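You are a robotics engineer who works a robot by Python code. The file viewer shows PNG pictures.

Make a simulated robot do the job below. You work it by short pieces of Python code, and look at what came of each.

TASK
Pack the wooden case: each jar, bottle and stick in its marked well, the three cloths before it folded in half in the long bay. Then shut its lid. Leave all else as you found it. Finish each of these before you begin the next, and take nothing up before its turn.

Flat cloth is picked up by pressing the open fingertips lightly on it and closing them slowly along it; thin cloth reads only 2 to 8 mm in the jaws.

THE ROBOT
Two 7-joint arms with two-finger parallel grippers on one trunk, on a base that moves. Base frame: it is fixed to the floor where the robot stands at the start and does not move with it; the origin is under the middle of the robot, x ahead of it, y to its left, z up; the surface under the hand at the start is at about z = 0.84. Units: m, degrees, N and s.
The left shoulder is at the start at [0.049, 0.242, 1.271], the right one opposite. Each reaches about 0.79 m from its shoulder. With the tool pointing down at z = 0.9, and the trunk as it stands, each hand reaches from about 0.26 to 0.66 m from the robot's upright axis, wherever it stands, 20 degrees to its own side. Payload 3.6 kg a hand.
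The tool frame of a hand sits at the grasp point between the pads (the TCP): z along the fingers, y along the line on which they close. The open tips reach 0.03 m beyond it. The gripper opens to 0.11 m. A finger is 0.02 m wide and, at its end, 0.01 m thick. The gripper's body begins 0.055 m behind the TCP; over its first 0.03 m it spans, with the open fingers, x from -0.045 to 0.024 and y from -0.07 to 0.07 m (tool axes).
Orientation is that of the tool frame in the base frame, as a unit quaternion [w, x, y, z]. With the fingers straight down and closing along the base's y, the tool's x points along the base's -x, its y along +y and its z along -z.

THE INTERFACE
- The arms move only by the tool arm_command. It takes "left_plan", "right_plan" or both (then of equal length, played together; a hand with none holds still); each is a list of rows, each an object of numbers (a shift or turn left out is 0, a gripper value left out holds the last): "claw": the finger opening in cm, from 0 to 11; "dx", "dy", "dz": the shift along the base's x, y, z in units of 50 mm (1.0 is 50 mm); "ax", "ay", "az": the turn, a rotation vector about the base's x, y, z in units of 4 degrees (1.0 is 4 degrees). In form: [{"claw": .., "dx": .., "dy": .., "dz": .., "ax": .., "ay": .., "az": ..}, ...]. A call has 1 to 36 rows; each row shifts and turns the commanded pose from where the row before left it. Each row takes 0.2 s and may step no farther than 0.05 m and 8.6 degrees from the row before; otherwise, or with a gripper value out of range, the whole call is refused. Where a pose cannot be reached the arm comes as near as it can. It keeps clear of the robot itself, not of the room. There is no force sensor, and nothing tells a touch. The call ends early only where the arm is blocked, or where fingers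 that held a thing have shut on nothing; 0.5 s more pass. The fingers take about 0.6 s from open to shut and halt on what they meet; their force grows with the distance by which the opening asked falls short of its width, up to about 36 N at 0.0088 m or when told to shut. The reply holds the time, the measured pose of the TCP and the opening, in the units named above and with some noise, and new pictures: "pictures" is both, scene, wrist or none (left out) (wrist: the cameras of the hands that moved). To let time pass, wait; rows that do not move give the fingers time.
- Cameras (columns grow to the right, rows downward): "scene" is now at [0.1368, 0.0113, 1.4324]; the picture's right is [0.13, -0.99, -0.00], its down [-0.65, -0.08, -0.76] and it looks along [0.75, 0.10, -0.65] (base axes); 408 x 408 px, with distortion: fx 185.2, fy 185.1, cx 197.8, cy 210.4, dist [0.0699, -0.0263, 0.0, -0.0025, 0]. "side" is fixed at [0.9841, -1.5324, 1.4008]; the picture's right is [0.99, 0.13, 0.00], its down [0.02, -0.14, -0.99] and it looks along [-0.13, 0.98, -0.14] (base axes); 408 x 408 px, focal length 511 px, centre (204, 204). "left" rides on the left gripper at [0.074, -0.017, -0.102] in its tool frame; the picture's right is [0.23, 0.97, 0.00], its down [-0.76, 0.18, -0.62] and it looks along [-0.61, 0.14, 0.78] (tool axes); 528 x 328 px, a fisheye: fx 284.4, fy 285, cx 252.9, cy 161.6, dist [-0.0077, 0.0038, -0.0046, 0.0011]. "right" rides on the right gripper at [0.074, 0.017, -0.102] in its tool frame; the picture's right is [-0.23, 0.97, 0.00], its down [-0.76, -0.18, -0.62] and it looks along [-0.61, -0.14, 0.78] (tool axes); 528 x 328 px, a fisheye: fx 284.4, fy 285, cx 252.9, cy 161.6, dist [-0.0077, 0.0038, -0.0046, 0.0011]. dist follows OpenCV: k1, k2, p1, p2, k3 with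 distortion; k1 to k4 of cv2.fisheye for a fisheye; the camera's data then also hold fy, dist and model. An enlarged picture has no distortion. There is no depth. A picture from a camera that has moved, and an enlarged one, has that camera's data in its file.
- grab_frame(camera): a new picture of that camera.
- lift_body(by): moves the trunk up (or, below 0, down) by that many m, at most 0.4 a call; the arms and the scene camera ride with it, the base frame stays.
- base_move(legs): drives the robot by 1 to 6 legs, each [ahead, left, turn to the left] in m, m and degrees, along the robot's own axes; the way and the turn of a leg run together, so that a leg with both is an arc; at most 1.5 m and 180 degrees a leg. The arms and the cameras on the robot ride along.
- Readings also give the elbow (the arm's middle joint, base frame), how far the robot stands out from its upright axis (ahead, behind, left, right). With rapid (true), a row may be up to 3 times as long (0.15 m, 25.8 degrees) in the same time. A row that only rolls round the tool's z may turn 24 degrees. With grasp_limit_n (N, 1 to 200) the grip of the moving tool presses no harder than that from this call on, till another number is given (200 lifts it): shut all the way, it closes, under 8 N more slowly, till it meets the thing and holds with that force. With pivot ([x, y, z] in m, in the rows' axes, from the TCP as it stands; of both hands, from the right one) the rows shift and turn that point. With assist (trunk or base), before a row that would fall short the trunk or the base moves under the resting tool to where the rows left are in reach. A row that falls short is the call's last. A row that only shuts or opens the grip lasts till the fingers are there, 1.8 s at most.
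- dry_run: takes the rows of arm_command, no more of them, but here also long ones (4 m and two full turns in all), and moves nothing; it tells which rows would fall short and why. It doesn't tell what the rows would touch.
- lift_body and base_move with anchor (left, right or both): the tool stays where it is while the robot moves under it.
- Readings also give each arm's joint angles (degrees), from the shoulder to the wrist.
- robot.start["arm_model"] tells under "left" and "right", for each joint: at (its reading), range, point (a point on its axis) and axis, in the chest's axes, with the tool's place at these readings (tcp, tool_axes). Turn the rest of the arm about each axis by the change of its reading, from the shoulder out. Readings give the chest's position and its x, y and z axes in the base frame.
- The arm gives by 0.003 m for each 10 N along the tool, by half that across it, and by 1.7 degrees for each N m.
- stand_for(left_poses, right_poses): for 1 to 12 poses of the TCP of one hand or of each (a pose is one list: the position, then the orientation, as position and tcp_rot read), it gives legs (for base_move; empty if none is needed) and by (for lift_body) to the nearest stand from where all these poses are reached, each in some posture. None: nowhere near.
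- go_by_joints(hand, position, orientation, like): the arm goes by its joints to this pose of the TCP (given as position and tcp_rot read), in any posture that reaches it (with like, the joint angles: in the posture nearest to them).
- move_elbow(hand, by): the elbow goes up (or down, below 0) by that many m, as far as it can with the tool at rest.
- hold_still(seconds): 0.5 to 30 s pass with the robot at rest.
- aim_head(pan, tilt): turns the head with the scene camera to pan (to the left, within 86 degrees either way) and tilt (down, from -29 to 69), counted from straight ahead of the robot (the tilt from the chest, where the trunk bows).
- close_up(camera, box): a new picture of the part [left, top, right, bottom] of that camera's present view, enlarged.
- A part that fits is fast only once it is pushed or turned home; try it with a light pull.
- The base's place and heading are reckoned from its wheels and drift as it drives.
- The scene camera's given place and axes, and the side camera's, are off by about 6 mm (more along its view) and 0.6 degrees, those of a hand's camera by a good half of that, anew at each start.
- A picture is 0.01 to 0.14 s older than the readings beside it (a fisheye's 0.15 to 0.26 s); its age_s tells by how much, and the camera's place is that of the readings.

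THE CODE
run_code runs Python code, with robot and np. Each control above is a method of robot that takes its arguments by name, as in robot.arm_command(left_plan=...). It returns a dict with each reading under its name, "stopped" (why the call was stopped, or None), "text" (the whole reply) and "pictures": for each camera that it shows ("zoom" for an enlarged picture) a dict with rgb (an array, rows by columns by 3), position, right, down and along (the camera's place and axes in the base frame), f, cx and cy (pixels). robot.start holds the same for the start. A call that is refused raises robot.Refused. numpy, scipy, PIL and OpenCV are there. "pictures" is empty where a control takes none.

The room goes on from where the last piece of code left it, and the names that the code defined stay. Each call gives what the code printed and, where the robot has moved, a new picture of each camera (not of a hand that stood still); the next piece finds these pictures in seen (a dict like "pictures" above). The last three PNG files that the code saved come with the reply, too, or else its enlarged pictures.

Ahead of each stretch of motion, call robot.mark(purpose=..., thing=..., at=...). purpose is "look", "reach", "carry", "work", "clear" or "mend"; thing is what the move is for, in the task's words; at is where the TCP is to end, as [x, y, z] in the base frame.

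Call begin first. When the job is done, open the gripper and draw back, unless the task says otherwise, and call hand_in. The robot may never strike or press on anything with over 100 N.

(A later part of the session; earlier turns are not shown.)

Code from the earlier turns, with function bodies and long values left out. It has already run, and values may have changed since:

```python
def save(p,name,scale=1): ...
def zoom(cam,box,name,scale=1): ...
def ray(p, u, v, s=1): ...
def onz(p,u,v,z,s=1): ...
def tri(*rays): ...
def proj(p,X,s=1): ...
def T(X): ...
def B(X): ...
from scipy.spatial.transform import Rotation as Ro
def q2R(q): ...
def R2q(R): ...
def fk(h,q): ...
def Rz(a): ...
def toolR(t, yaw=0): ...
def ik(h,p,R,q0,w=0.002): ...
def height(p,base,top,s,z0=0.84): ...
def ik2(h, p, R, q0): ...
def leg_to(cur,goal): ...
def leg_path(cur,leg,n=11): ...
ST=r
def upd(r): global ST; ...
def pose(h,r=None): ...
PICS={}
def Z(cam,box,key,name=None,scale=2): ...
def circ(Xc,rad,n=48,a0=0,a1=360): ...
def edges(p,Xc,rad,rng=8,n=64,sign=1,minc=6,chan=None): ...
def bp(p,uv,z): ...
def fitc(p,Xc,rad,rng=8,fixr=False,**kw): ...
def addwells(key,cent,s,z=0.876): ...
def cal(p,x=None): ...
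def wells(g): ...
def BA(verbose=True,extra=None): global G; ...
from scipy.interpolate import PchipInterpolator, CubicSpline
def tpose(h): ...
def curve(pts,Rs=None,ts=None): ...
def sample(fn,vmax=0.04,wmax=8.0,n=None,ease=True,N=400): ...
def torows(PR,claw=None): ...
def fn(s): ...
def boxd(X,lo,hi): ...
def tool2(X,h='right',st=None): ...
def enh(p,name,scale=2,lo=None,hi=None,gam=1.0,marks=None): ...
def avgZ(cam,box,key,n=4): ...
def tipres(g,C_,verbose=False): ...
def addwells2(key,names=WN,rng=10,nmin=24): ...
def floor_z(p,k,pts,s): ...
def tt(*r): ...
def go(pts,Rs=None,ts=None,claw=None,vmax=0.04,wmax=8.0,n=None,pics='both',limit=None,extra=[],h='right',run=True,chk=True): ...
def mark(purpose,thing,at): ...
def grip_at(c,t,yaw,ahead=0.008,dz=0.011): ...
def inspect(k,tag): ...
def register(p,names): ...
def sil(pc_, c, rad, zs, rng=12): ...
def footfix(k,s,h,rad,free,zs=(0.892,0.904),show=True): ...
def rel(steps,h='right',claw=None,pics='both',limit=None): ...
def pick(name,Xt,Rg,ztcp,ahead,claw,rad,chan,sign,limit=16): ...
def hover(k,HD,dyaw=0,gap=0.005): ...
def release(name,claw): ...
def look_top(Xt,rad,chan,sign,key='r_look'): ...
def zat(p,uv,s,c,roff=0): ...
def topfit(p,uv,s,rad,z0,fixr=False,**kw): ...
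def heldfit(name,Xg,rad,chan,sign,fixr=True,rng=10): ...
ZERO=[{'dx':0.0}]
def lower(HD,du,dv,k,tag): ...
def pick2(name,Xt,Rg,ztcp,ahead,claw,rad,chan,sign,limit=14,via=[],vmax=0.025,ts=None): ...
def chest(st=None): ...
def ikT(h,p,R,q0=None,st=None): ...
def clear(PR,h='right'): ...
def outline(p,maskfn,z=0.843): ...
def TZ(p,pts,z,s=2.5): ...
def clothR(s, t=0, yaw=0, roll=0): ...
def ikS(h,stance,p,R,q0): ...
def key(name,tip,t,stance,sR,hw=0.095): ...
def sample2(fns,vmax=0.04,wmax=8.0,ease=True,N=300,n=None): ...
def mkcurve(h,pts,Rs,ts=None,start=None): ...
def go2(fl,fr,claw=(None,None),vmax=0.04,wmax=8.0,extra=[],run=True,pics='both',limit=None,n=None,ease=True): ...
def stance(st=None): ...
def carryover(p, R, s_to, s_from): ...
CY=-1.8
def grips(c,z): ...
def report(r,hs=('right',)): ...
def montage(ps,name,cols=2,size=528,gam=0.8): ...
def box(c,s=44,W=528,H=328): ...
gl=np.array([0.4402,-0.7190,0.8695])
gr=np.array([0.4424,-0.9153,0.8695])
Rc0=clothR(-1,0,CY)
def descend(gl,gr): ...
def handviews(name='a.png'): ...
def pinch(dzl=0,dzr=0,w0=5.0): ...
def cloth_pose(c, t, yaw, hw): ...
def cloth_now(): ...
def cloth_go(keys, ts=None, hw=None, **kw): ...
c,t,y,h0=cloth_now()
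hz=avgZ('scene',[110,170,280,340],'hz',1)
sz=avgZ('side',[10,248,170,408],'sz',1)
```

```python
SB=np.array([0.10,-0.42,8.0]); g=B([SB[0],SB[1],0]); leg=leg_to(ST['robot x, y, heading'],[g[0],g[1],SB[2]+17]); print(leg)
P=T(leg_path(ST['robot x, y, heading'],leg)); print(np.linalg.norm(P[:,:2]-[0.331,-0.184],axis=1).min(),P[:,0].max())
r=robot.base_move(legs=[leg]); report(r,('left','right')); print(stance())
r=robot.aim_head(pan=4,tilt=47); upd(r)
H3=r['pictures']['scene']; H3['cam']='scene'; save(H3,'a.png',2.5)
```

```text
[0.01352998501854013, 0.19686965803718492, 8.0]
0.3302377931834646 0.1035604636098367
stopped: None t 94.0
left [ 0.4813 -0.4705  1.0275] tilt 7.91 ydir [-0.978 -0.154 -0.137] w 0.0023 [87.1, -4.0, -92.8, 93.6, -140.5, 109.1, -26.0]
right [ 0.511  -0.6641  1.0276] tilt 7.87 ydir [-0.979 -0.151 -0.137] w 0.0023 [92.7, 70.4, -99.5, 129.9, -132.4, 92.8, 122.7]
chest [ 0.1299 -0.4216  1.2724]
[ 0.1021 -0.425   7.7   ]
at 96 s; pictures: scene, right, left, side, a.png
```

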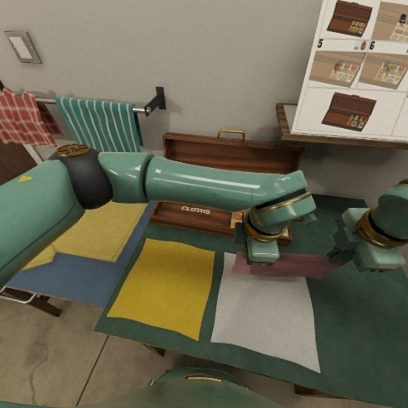

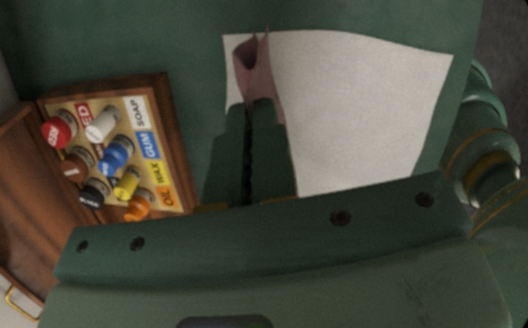

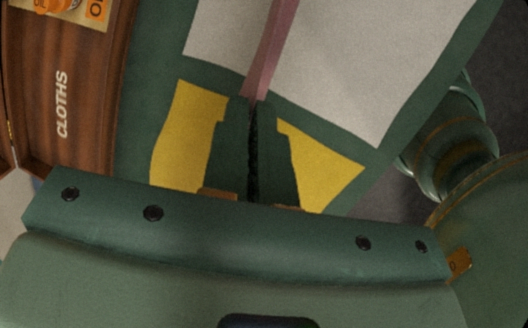

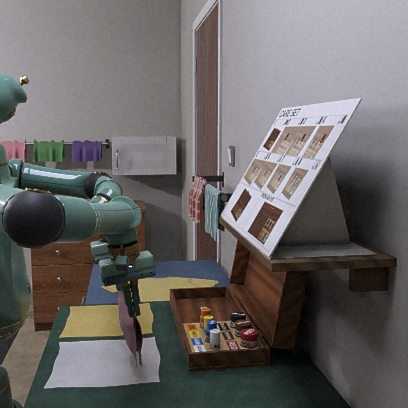

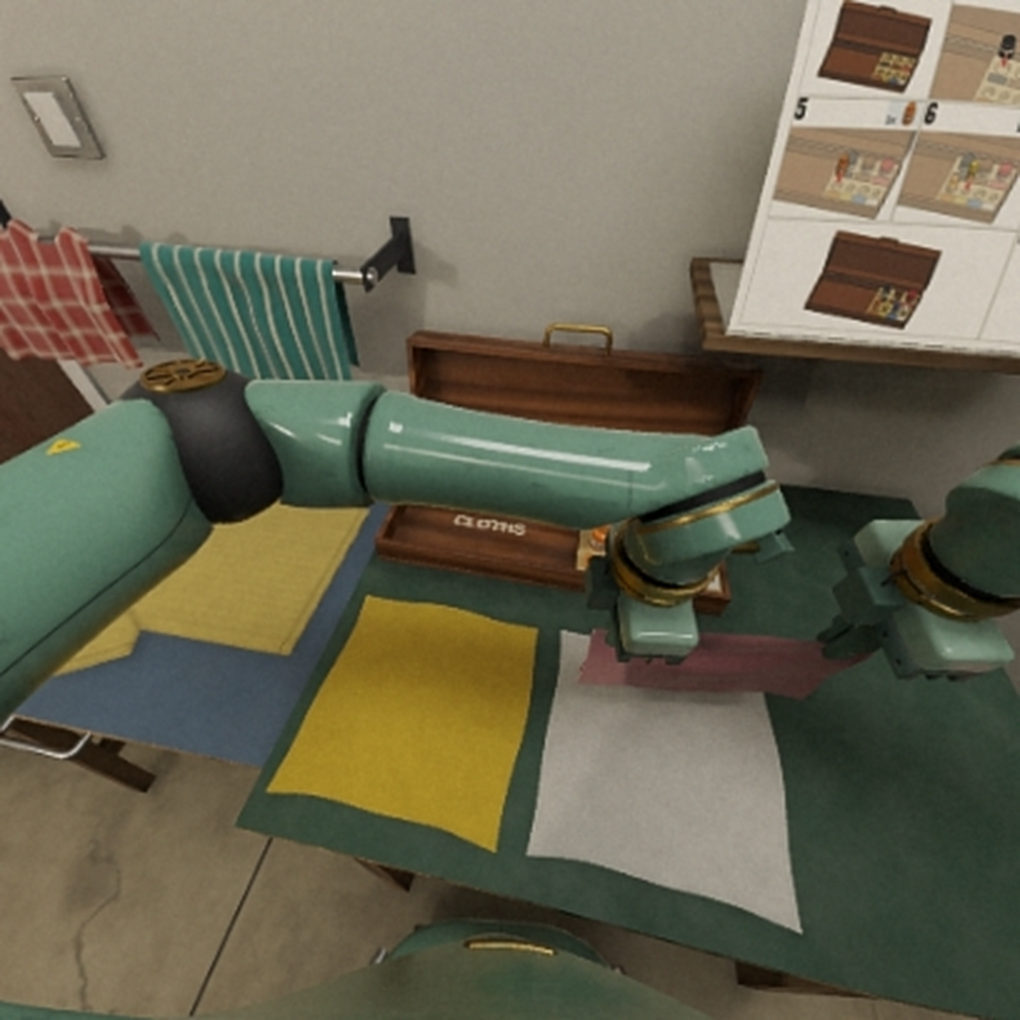

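```python
h1=avgZ('scene',[95,190,255,350],'h3a',2); enh(h1,'a.png',2.5,gam=0.8)
s1=avgZ('side',[90,280,180,370],'s3a',2); enh(s1,'b.png',2.5,gam=0.8)
h2=avgZ('scene',[200,220,380,400],'h3b',2); enh(h2,'c.png',2.5,gam=0.8)
```

```text
at 96 s; pictures: a.png, b.png, c.png
```

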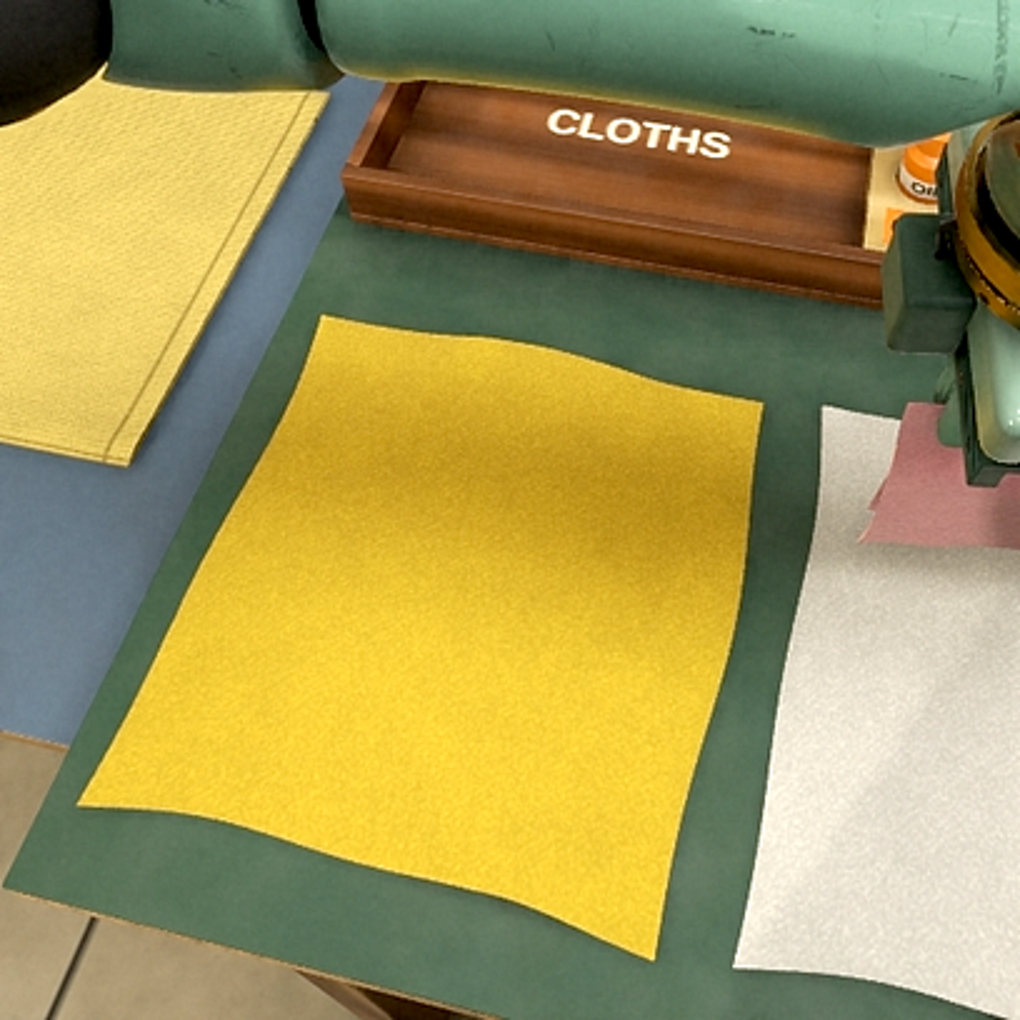

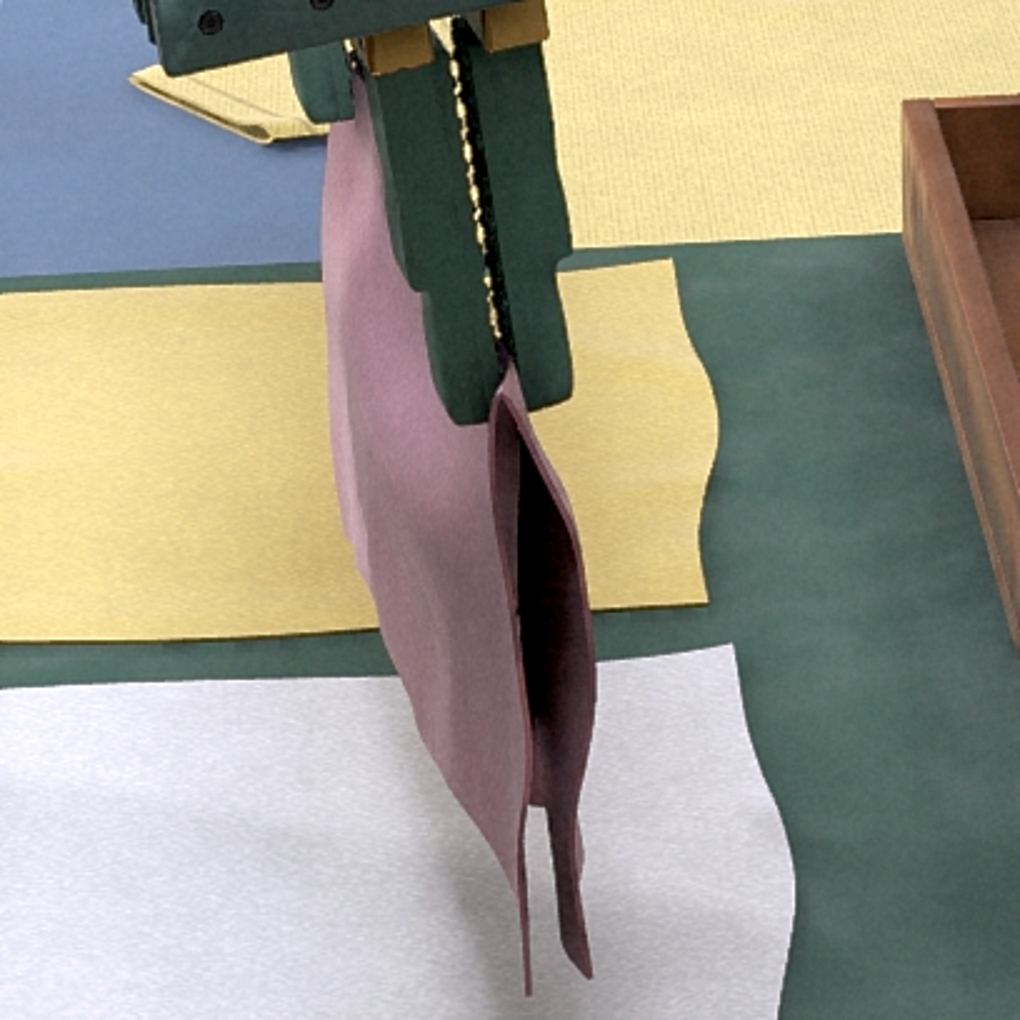

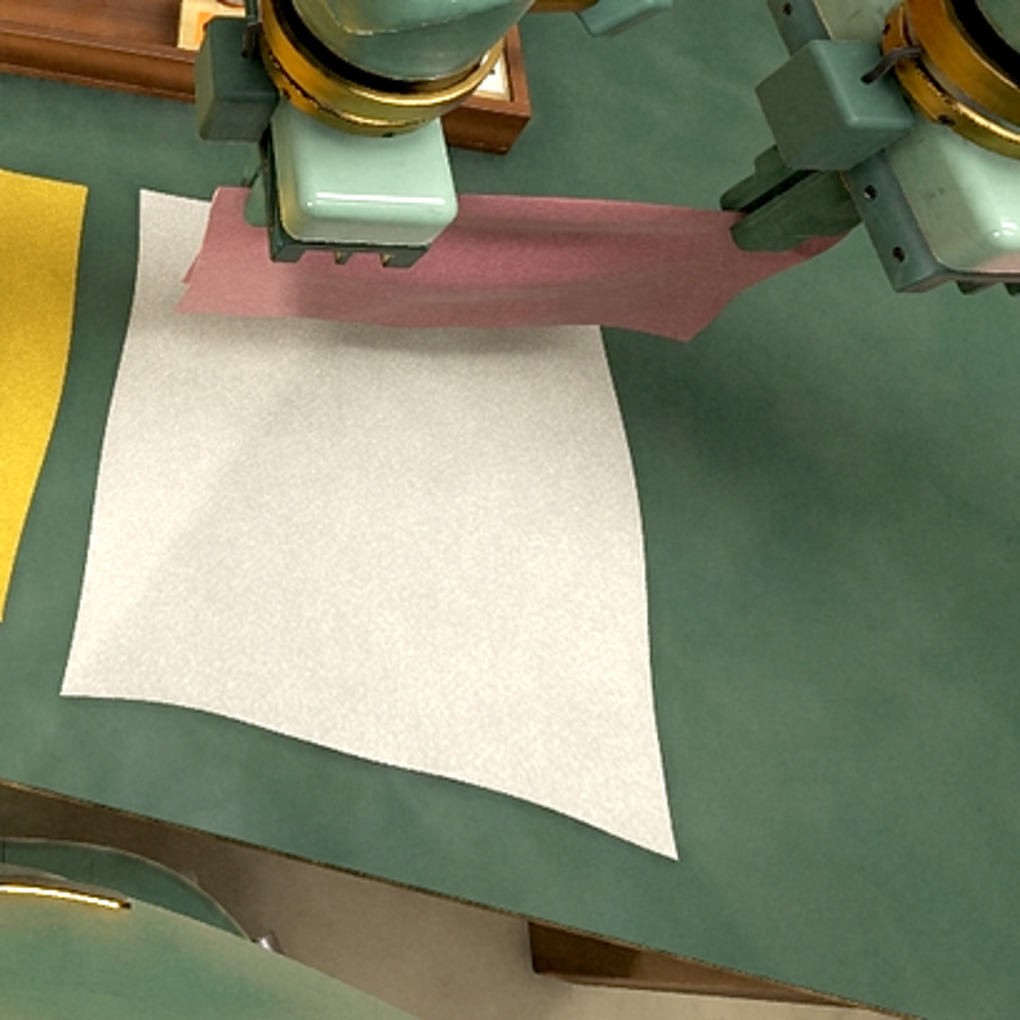

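```python
Y=TZ(h1,[(322,315),(763,403),(655,961),(77,805)],0.8425); print('yellow',Y,'\n old',[(0.5779,-0.14),(0.5704,-0.39),(0.3192,-0.3813)])
Wt=np.vstack([TZ(h1,[(822,406),(734,967)],0.8425),TZ(h2,[(678,859)],0.8425)]); print('white',Wt,'\n old',[(0.5747,-0.4204),(0.3232,-0.4121),(0.3172,-0.6595)])
print('case FL top',TZ(h1,[(342,178)],0.8836),'inner',TZ(h1,[(357,166)],0.8836),'insert FL',TZ(h1,[(863,246)],0.8793),'old (0.6466,-0.1332) (0.6556,-0.4307)')
print('bottom right corner',tt(ray(cal(h2),690,341,2.5),ray(cal(s1),529,996,2.5)))
print('tip',cloth_now(), tt(ray(cal(h2),741,249,2.5),ray(cal(s1),455,424,2.5)))
o,d=ray(cal(h2),177,312,2.5); o=T(o);d=T(d); print('bottom left', o+d*(0.48-o[0])/d[0])
o,d=ray(cal(h2),216,187,2.5); o=T(o);d=T(d); print('top left', o+d*(1.005-o[2])/d[2])
o,d=ray(cal(h2),838,238,2.5); o=T(o);d=T(d); print('top right', o+d*(1.005-o[2])/d[2])
```

```text
yellow [[ 0.5768 -0.1391  0.8425]
 [ 0.57   -0.388   0.8425]
 [ 0.3188 -0.38    0.8425]
 [ 0.3246 -0.1311  0.8425]] 
 old [(0.5779, -0.14), (0.5704, -0.39), (0.3192, -0.3813)]
white [[ 0.5743 -0.4187  0.8425]
 [ 0.3229 -0.4104  0.8425]
 [ 0.3173 -0.6588  0.8425]] 
 old [(0.5747, -0.4204), (0.3232, -0.4121), (0.3172, -0.6595)]
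case FL top [[ 0.6425 -0.1338  0.8836]] inner [[ 0.6528 -0.1389  0.8836]] insert FL [[ 0.6551 -0.429   0.8793]] old (0.6466,-0.1332) (0.6556,-0.4307)
bottom right corner (array([ 0.5181, -0.6876,  0.8861]), array([0.0001, 0.0001]))
tip (array([ 0.5002, -0.5661,  0.9978]), np.float64(7.882307682502169), np.float64(8.697186381223487), np.float64(0.09803970789416275)) (array([ 0.507 , -0.6581,  0.9907]), array([0.0004, 0.0004]))
bottom left [ 0.48   -0.441   0.8943]
top left [ 0.4854 -0.4426  1.005 ]
top right [ 0.5109 -0.6884  1.005 ]
at 96 s; pictures: none, as the robot has not moved
```

```python
VB=-0.2855; BY=-0.4
c,t,y,h0=cloth_now()
K1=[(0.56,-0.36,1.012,18,2),(0.66,VB-0.003,1.016,28,BY),(0.77,VB,1.003,36,BY),(0.806,VB,0.975,38,BY)]
K2=[(0.798,VB,0.955,37,BY),(0.768,VB,0.925,35,BY),(0.735,VB,0.892,32,BY),(0.703,VB,0.863,30,BY)]
out=cloth_go(K1+K2,run=False)
if out:
    mark('carry','pink cloth',[0.688,VB-0.1,0.889])
    r=cloth_go(K1,vmax=0.035,extra=ZERO)
    def bayviews():
        handviews()
        hz=avgZ('scene',[135,130,275,270],'hz',1); enh(hz,'b.png',2.5,gam=0.7)
        sz=avgZ('side',[160,250,270,360],'sz',1); enh(sz,'c.png',2.5,gam=0.7)
    bayviews()
```

```text
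rows 18 clear [0.209 0.226 0.033] [0.073 0.096 0.034]
every row is in reach
rows 17 clear [0.209 0.226 0.026] [0.071 0.095 0.028]
stopped: None t 100.0
left [ 0.7881 -0.1869  0.9995] tilt 38.02 ydir [-0.788  0.003 -0.616] w 0.0023 [80.7, 15.7, -86.4, 50.6, -137.2, 56.7, -68.4]
right [ 0.787  -0.3826  0.9991] tilt 37.87 ydir [-0.789  0.003 -0.614] w 0.0023 [84.5, 1.5, -97.1, 47.5, -147.7, 69.6, 139.6]
chest [ 0.1304 -0.4206  1.2724]
at 100 s; pictures: scene, right, left, side, a.png, b.png, c.png
```

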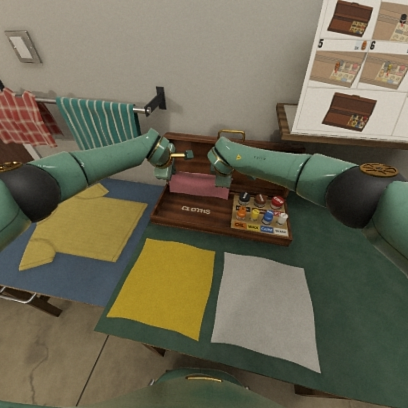

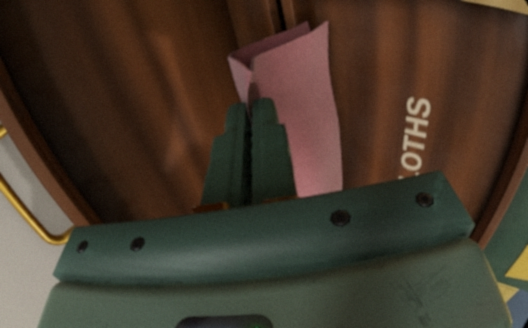

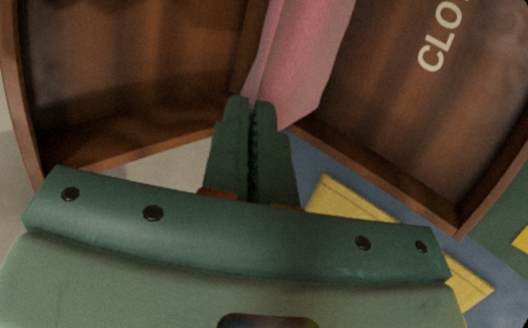

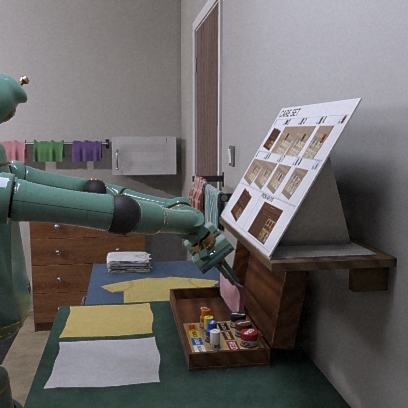

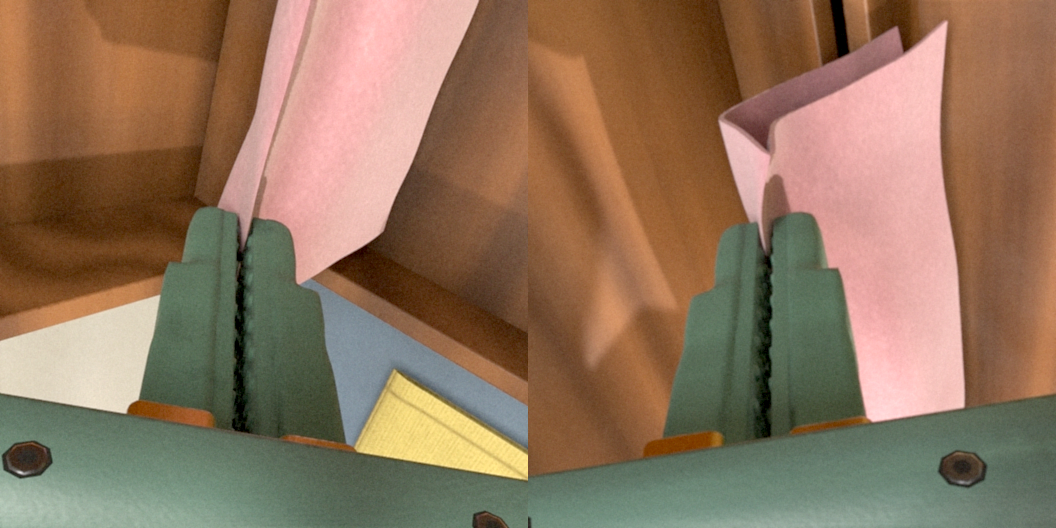

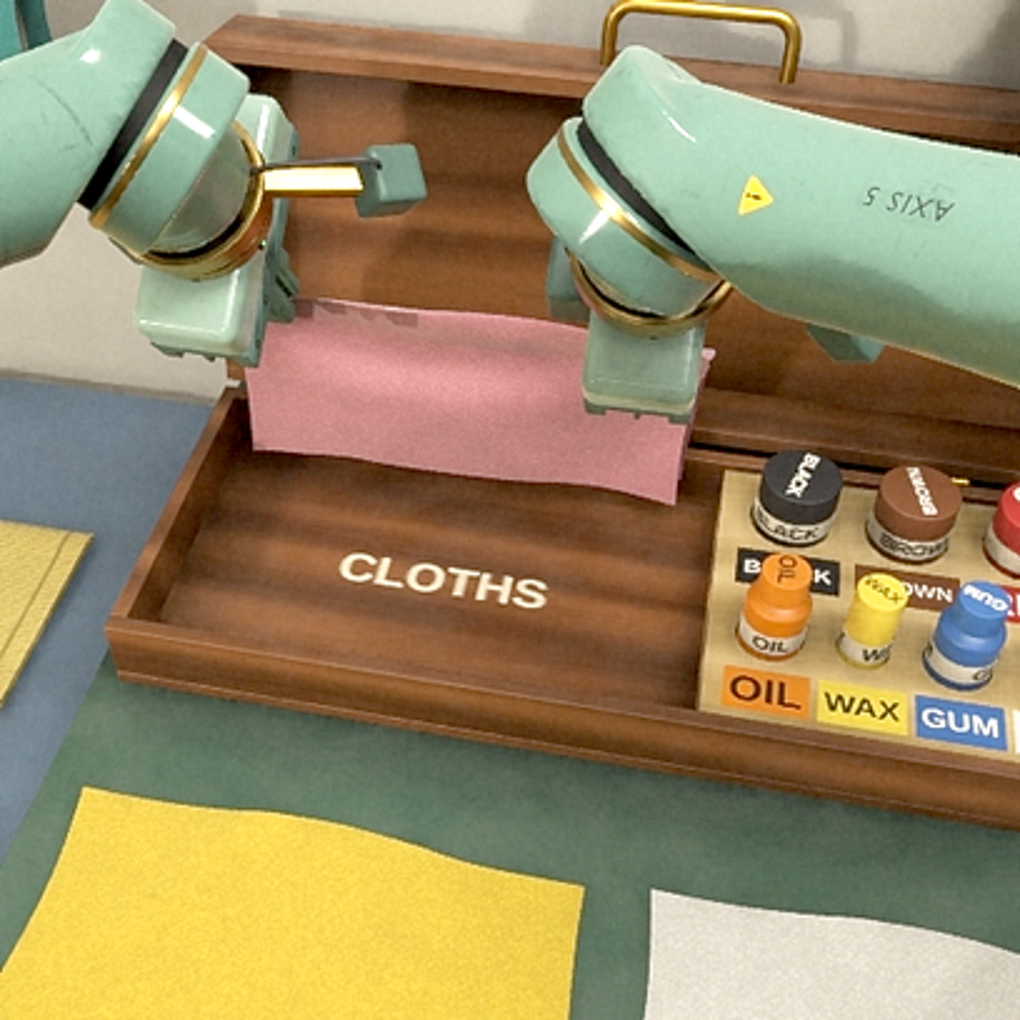

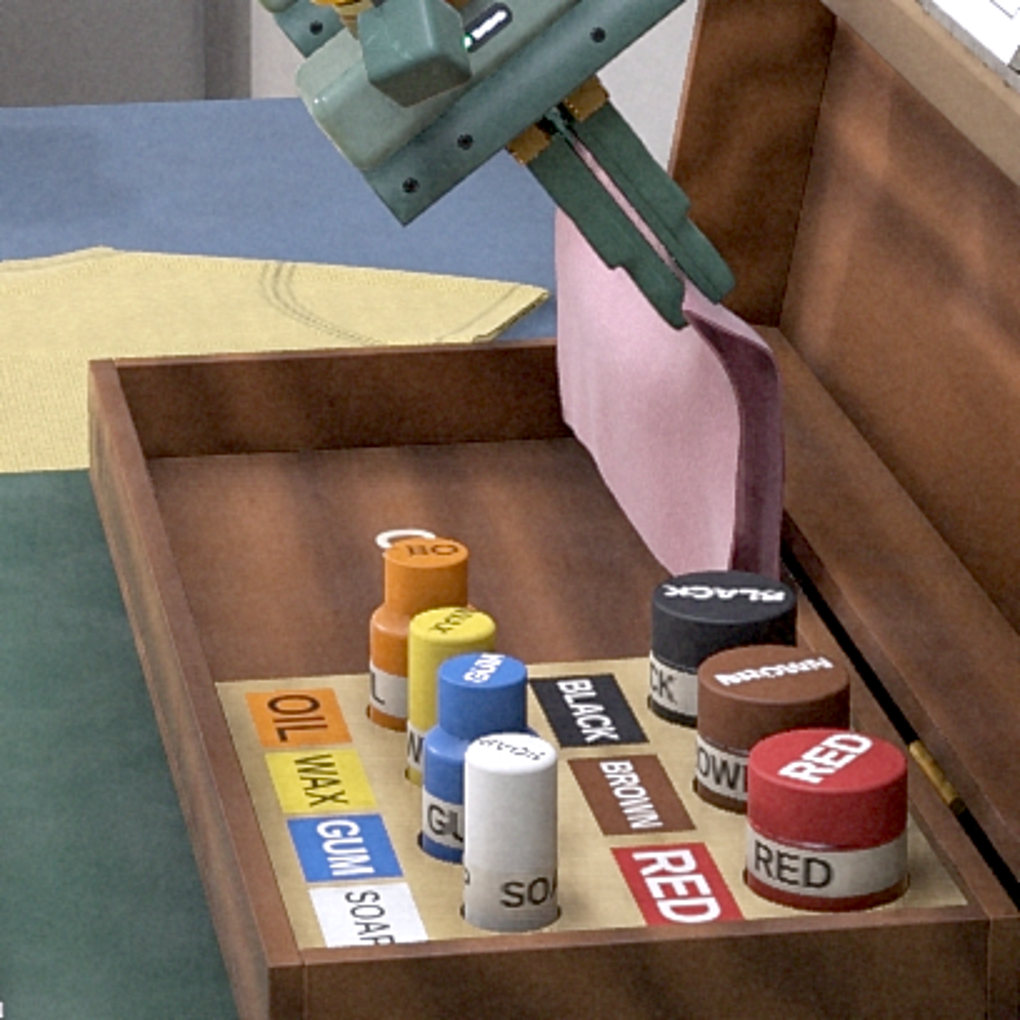

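```python
print(TZ(PICS['hz'],[(253,449),(676,503)],0.867))
mark('work','pink cloth',[0.688,VB-0.1,0.889])
r=cloth_go(K2,vmax=0.018,extra=ZERO)
bayviews()
```

```text
[[ 0.8051 -0.1585  0.867 ]
 [ 0.808  -0.4062  0.867 ]]
rows 11 clear [0.229 0.283 0.027] [0.081 0.095 0.028]
stopped: None t 102.7
left [ 0.6886 -0.1877  0.8891] tilt 29.78 ydir [-0.868  0.008 -0.497] w 0.0023 [71.2, 25.5, -92.1, 70.2, -146.2, 58.8, -54.5]
right [ 0.6868 -0.384   0.8887] tilt 30.09 ydir [-0.865  0.011 -0.501] w 0.0023 [74.9, 6.8, -101.5, 64.8, -155.5, 73.8, 153.6]
chest [ 0.1303 -0.4206  1.2724]
at 103 s; pictures: scene, right, left, side, a.png, b.png, c.png
```

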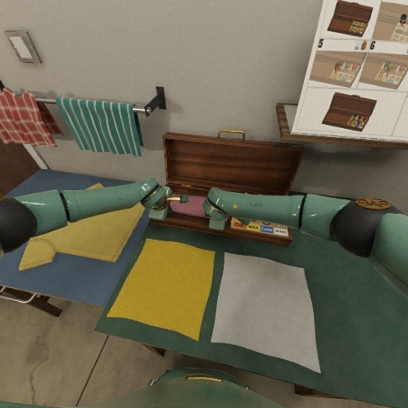

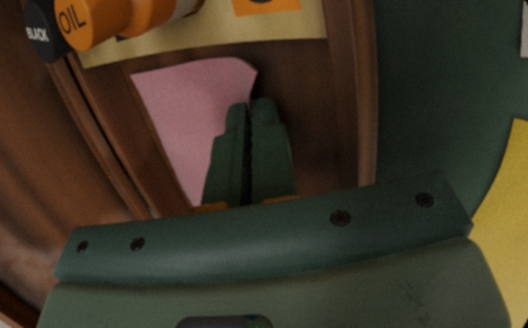

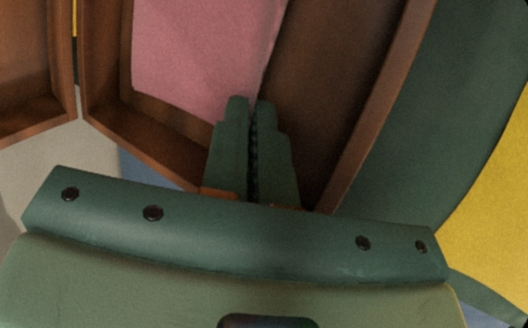

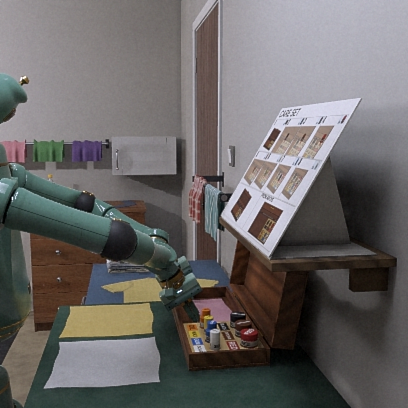

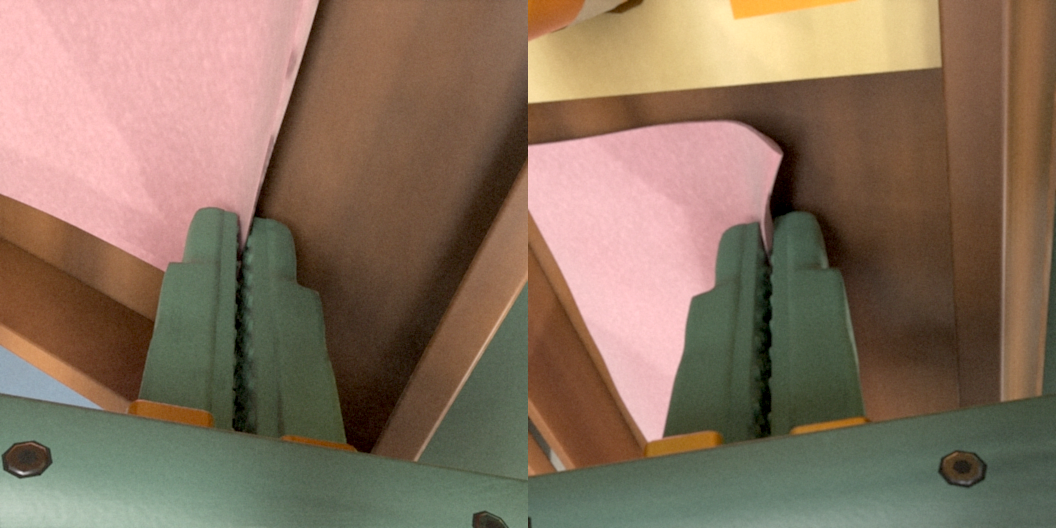

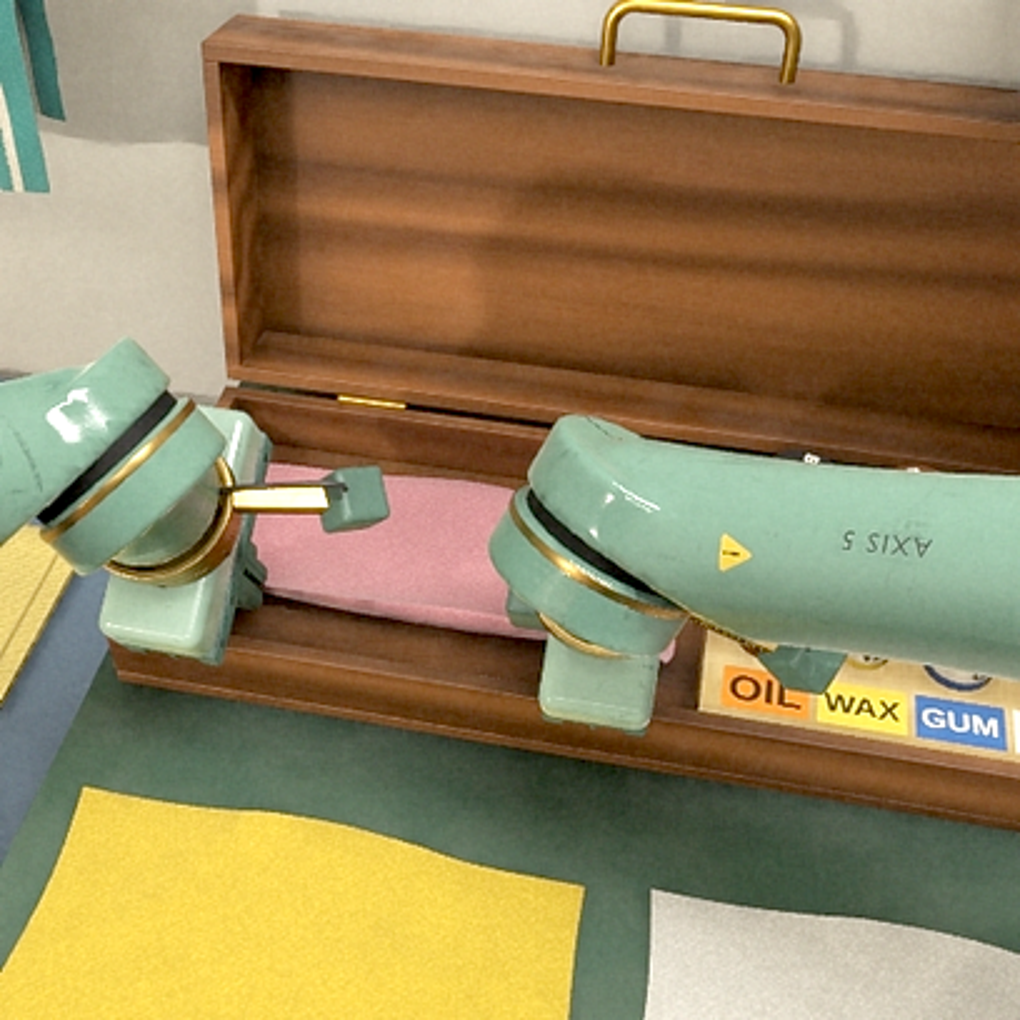

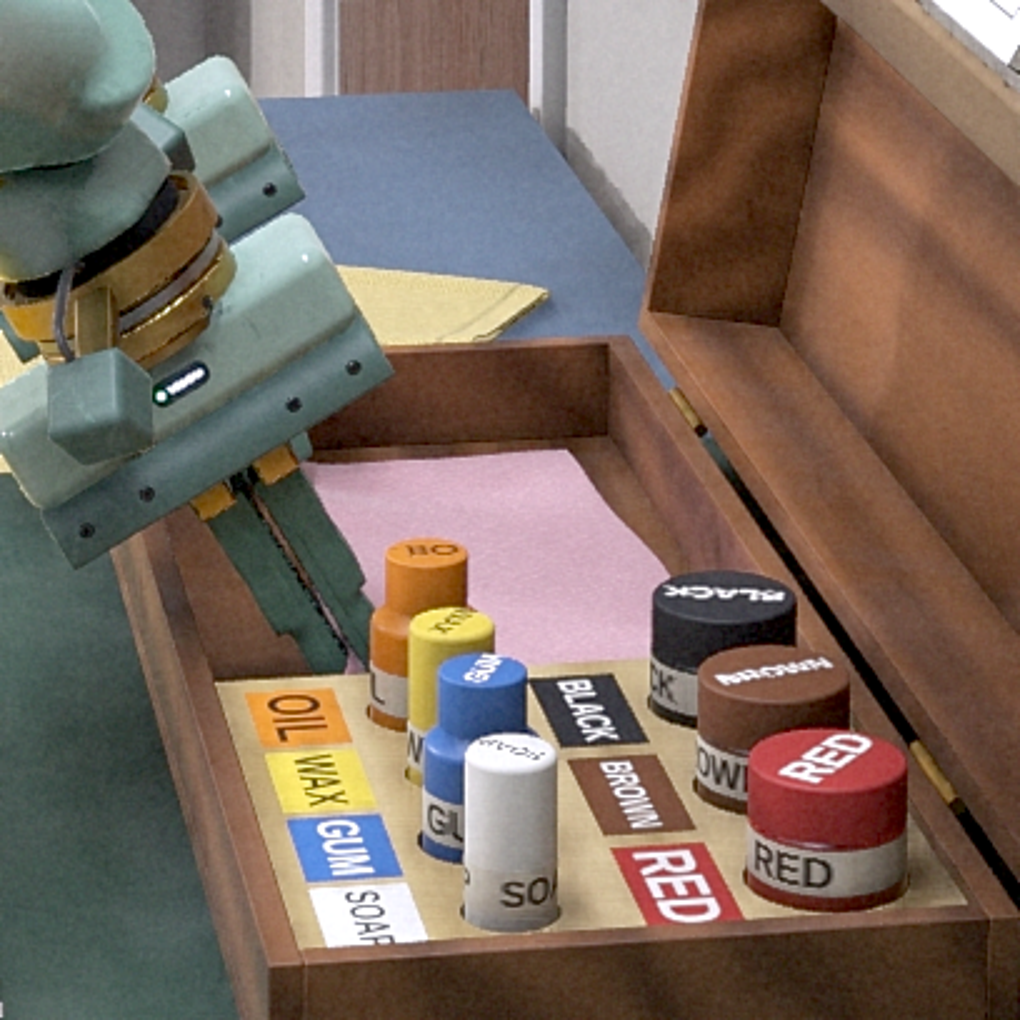

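```python
p1=avgZ('right',[115,30,275,190],'e1',3); enh(p1,'a.png',2,gam=0.7)
p2=avgZ('left',[100,0,260,160],'e2',3); enh(p2,'b.png',2,gam=0.7)
```

```text
at 103 s; pictures: a.png, b.png
```

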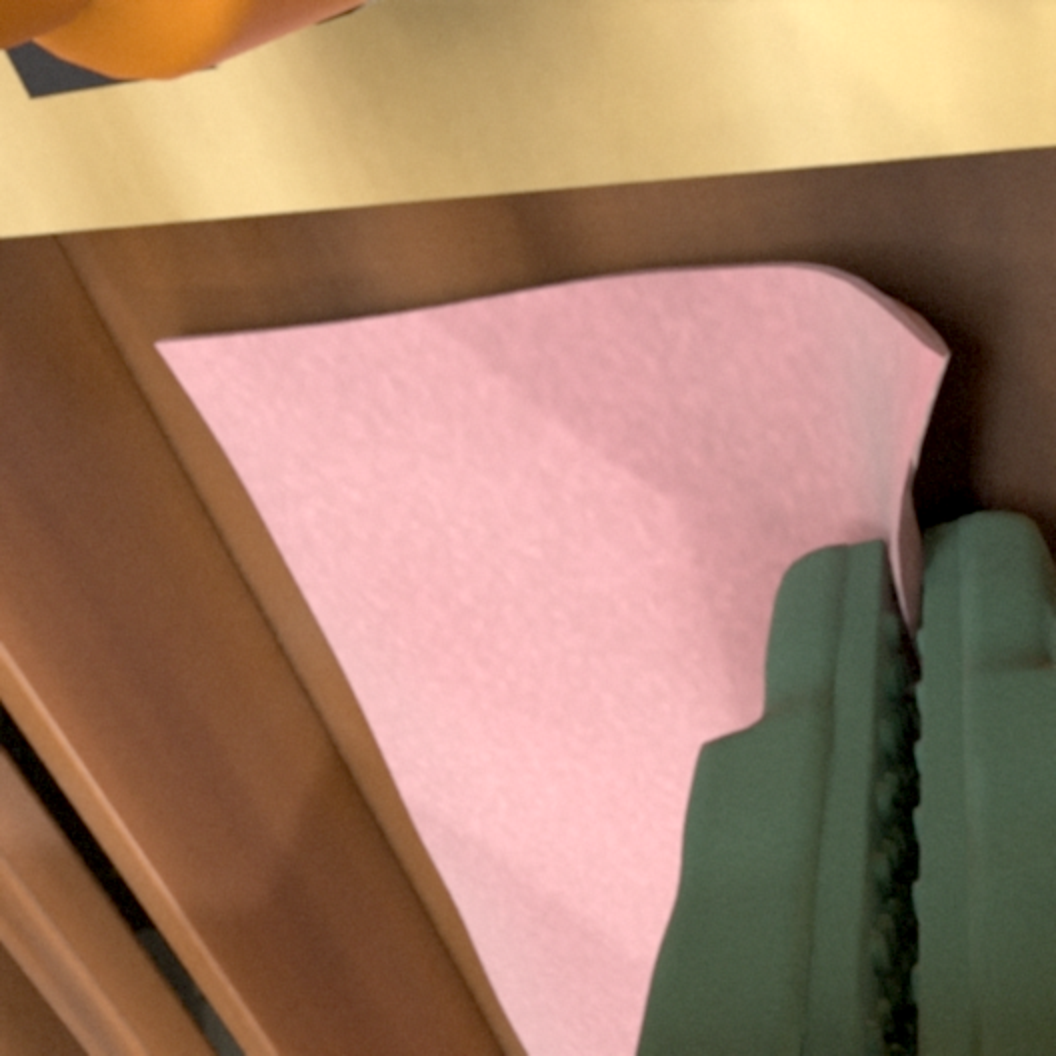

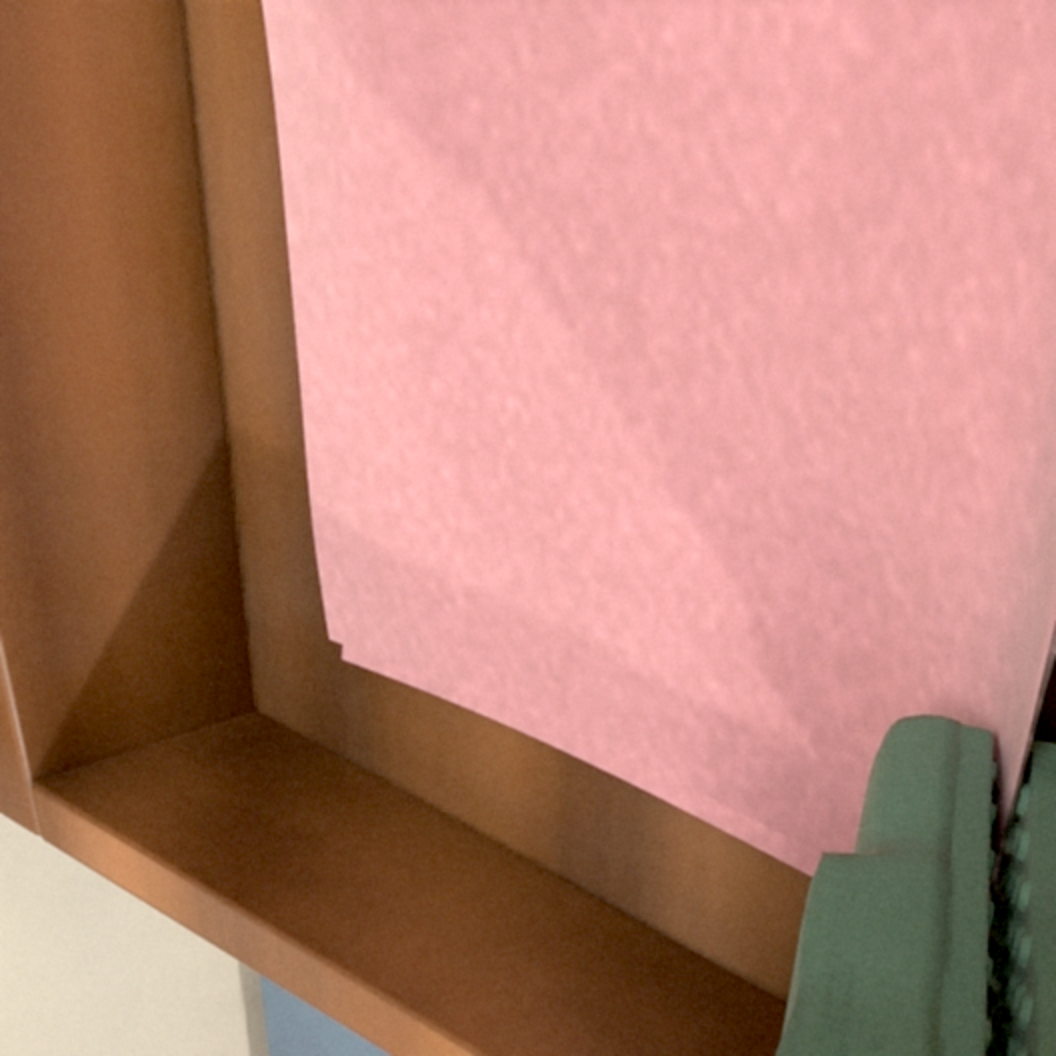

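```python
def letgo(name):
    c,t,y,h0=cloth_now(); mark('clear',name,tpose('right')[0]+[-0.02,0,0.035])
    rows=[{'claw':1.5}]
    r=robot.arm_command(left_plan=rows,right_plan=rows,pictures='none'); report(r,('left','right'))
letgo('pink cloth')
c,t,y,h0=cloth_now(); CYc=(0.4476,-0.2595)
mark('reach','yellow cloth',[0.4446,-0.3595,0.872])
op=lambda s:5.0 if s>0.35 else None
r=cloth_go([(c[0]-0.018,c[1],c[2]+0.032,29,y),(0.63,-0.28,0.93,22,-0.8),(0.50,-0.265,0.915,6,-1.5),(CYc[0],CYc[1],0.893,0,-1.7)],hw=0.099,claw=(op,op),vmax=0.035,extra=ZERO*2)
hz=avgZ('scene',[135,130,275,270],'hz',1); enh(hz,'b.png',2.5,gam=0.7)
sz=avgZ('side',[160,250,270,360],'sz',1); enh(sz,'c.png',2.5,gam=0.7)
```

```text
stopped: None t 103.5
left [ 0.6886 -0.1875  0.8889] tilt 29.71 ydir [-0.868  0.009 -0.496] w 0.0154 [71.2, 25.5, -92.0, 70.2, -146.2, 58.8, -54.5]
right [ 0.6874 -0.3839  0.8892] tilt 30.09 ydir [-0.865  0.011 -0.501] w 0.0152 [75.0, 6.8, -101.4, 64.7, -155.4, 73.8, 153.4]
chest [ 0.1304 -0.4206  1.2723]
rows 12 clear [0.271 0.319 0.106] [0.181 0.166 0.108]
stopped: None t 106.4
left [ 0.4495 -0.1611  0.9228] tilt 0.36 ydir [-0.999  0.031 -0.006] w 0.0504 [78.7, 49.7, -101.5, 116.0, -136.4, 87.8, -55.0]
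right [ 0.4447 -0.3582  0.9227] tilt 0.11 ydir [-1.     0.029 -0.001] w 0.0501 [75.5, 9.7, -99.0, 100.9, -141.5, 98.7, 163.5]
chest [ 0.1302 -0.4206  1.272 ]
at 106 s; pictures: scene, right, left, side, b.png, c.png
```

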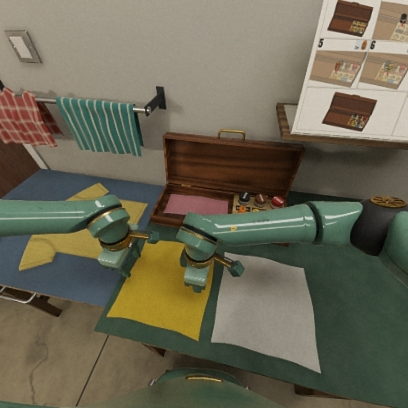

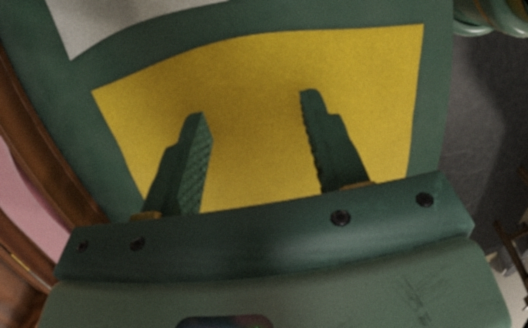

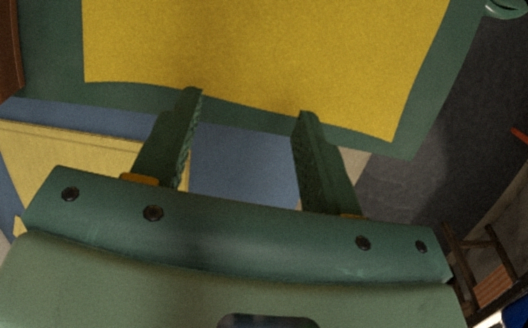

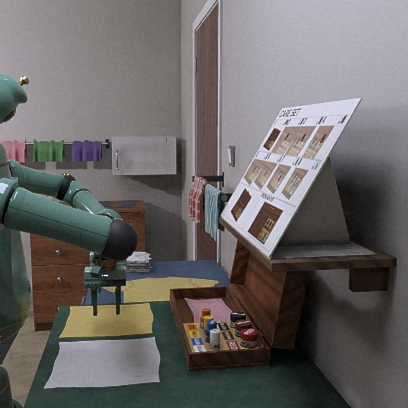

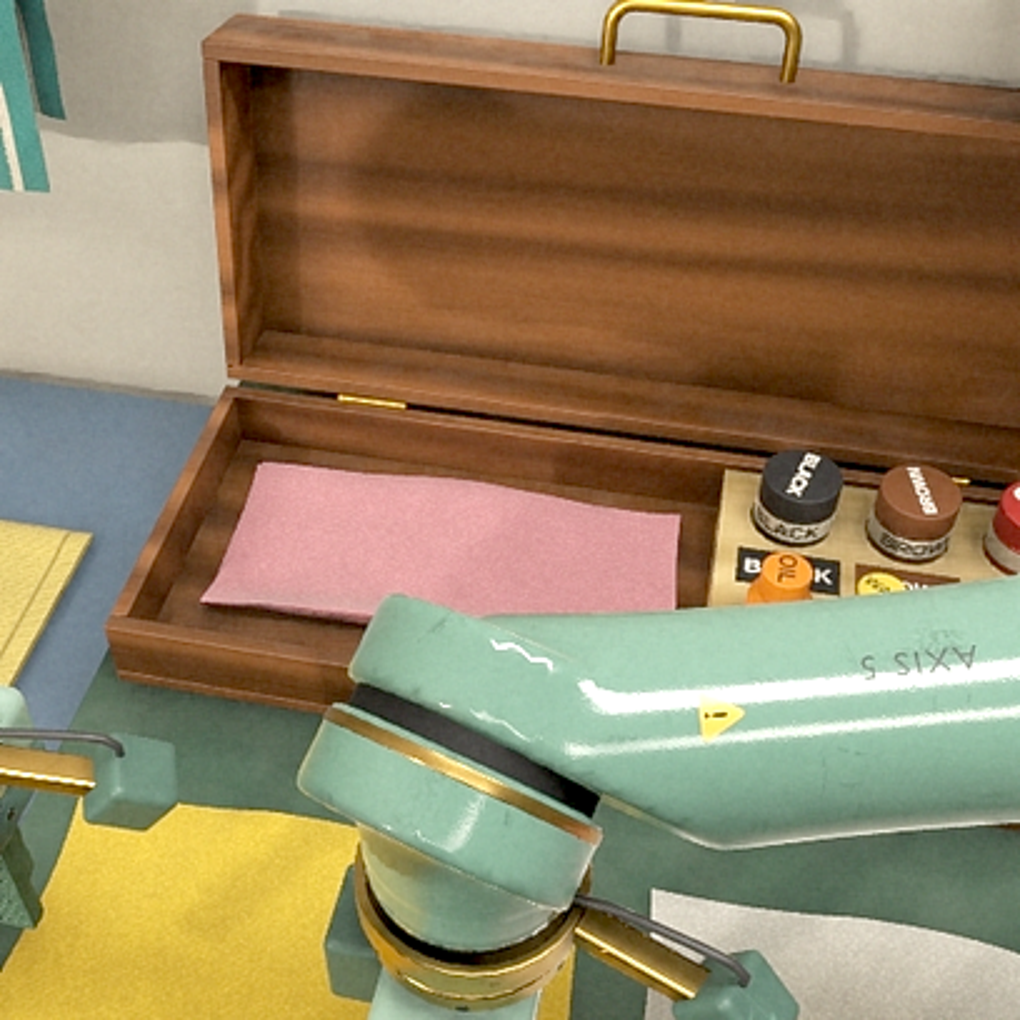

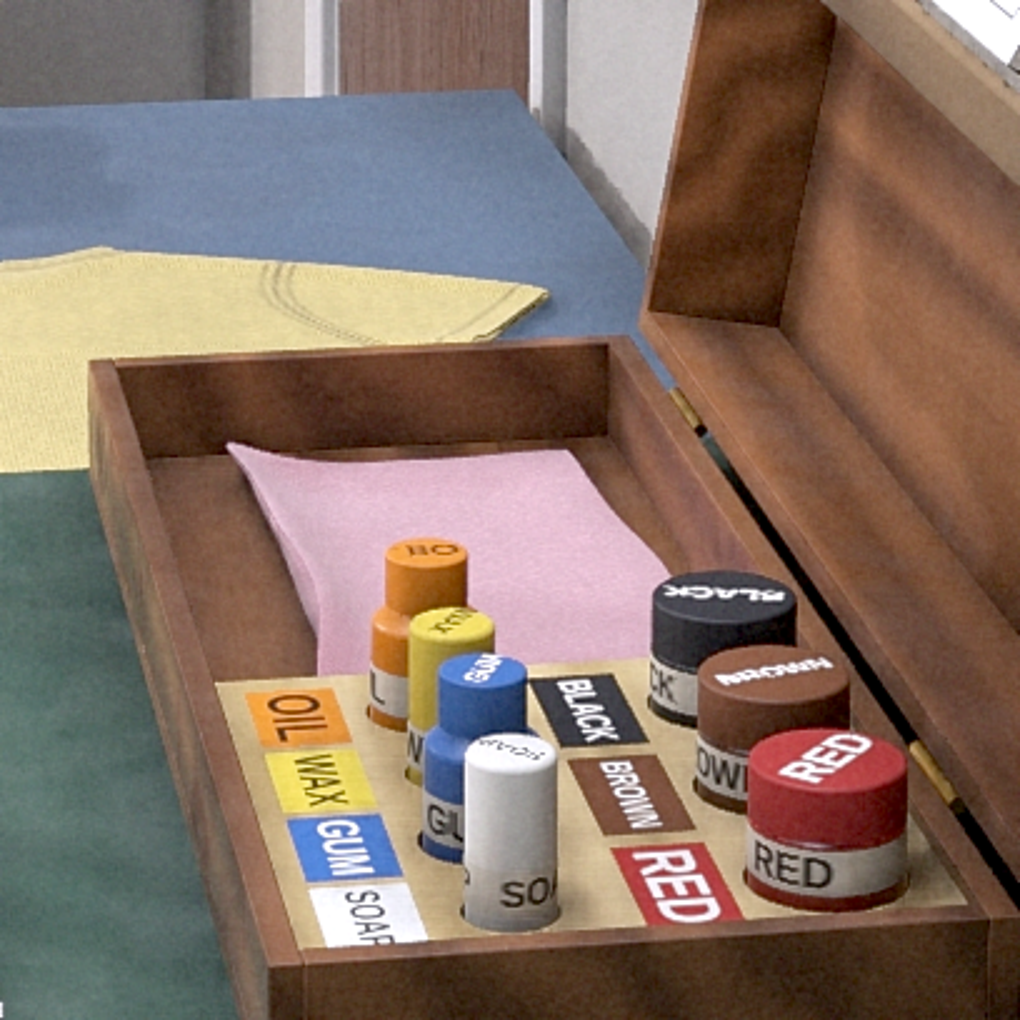

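```python
print('pink FL',tt(ray(cal(hz),200,601,2.5),ray(cal(sz),226,443,2.5)),'BL',tt(ray(cal(hz),258,463,2.5),ray(cal(sz),568,449,2.5)),'BR',TZ(hz,[(680,516)],0.853))
ps=[avgZ('left',box((85,81)),'lc1',2),avgZ('left',box((393,142)),'lc2',2),avgZ('right',box((92,92)),'rc1',2),avgZ('right',box((423,24)),'rc2',2)]
montage(ps,'a.png')
```

```text
pink FL (array([ 0.6895, -0.1639,  0.8612]), array([0.0003, 0.0003])) BL (array([ 0.8125, -0.1572,  0.8498]), array([0.0008, 0.0008])) BR [[ 0.8121 -0.4096  0.853 ]]
at 106 s; pictures: a.png
```

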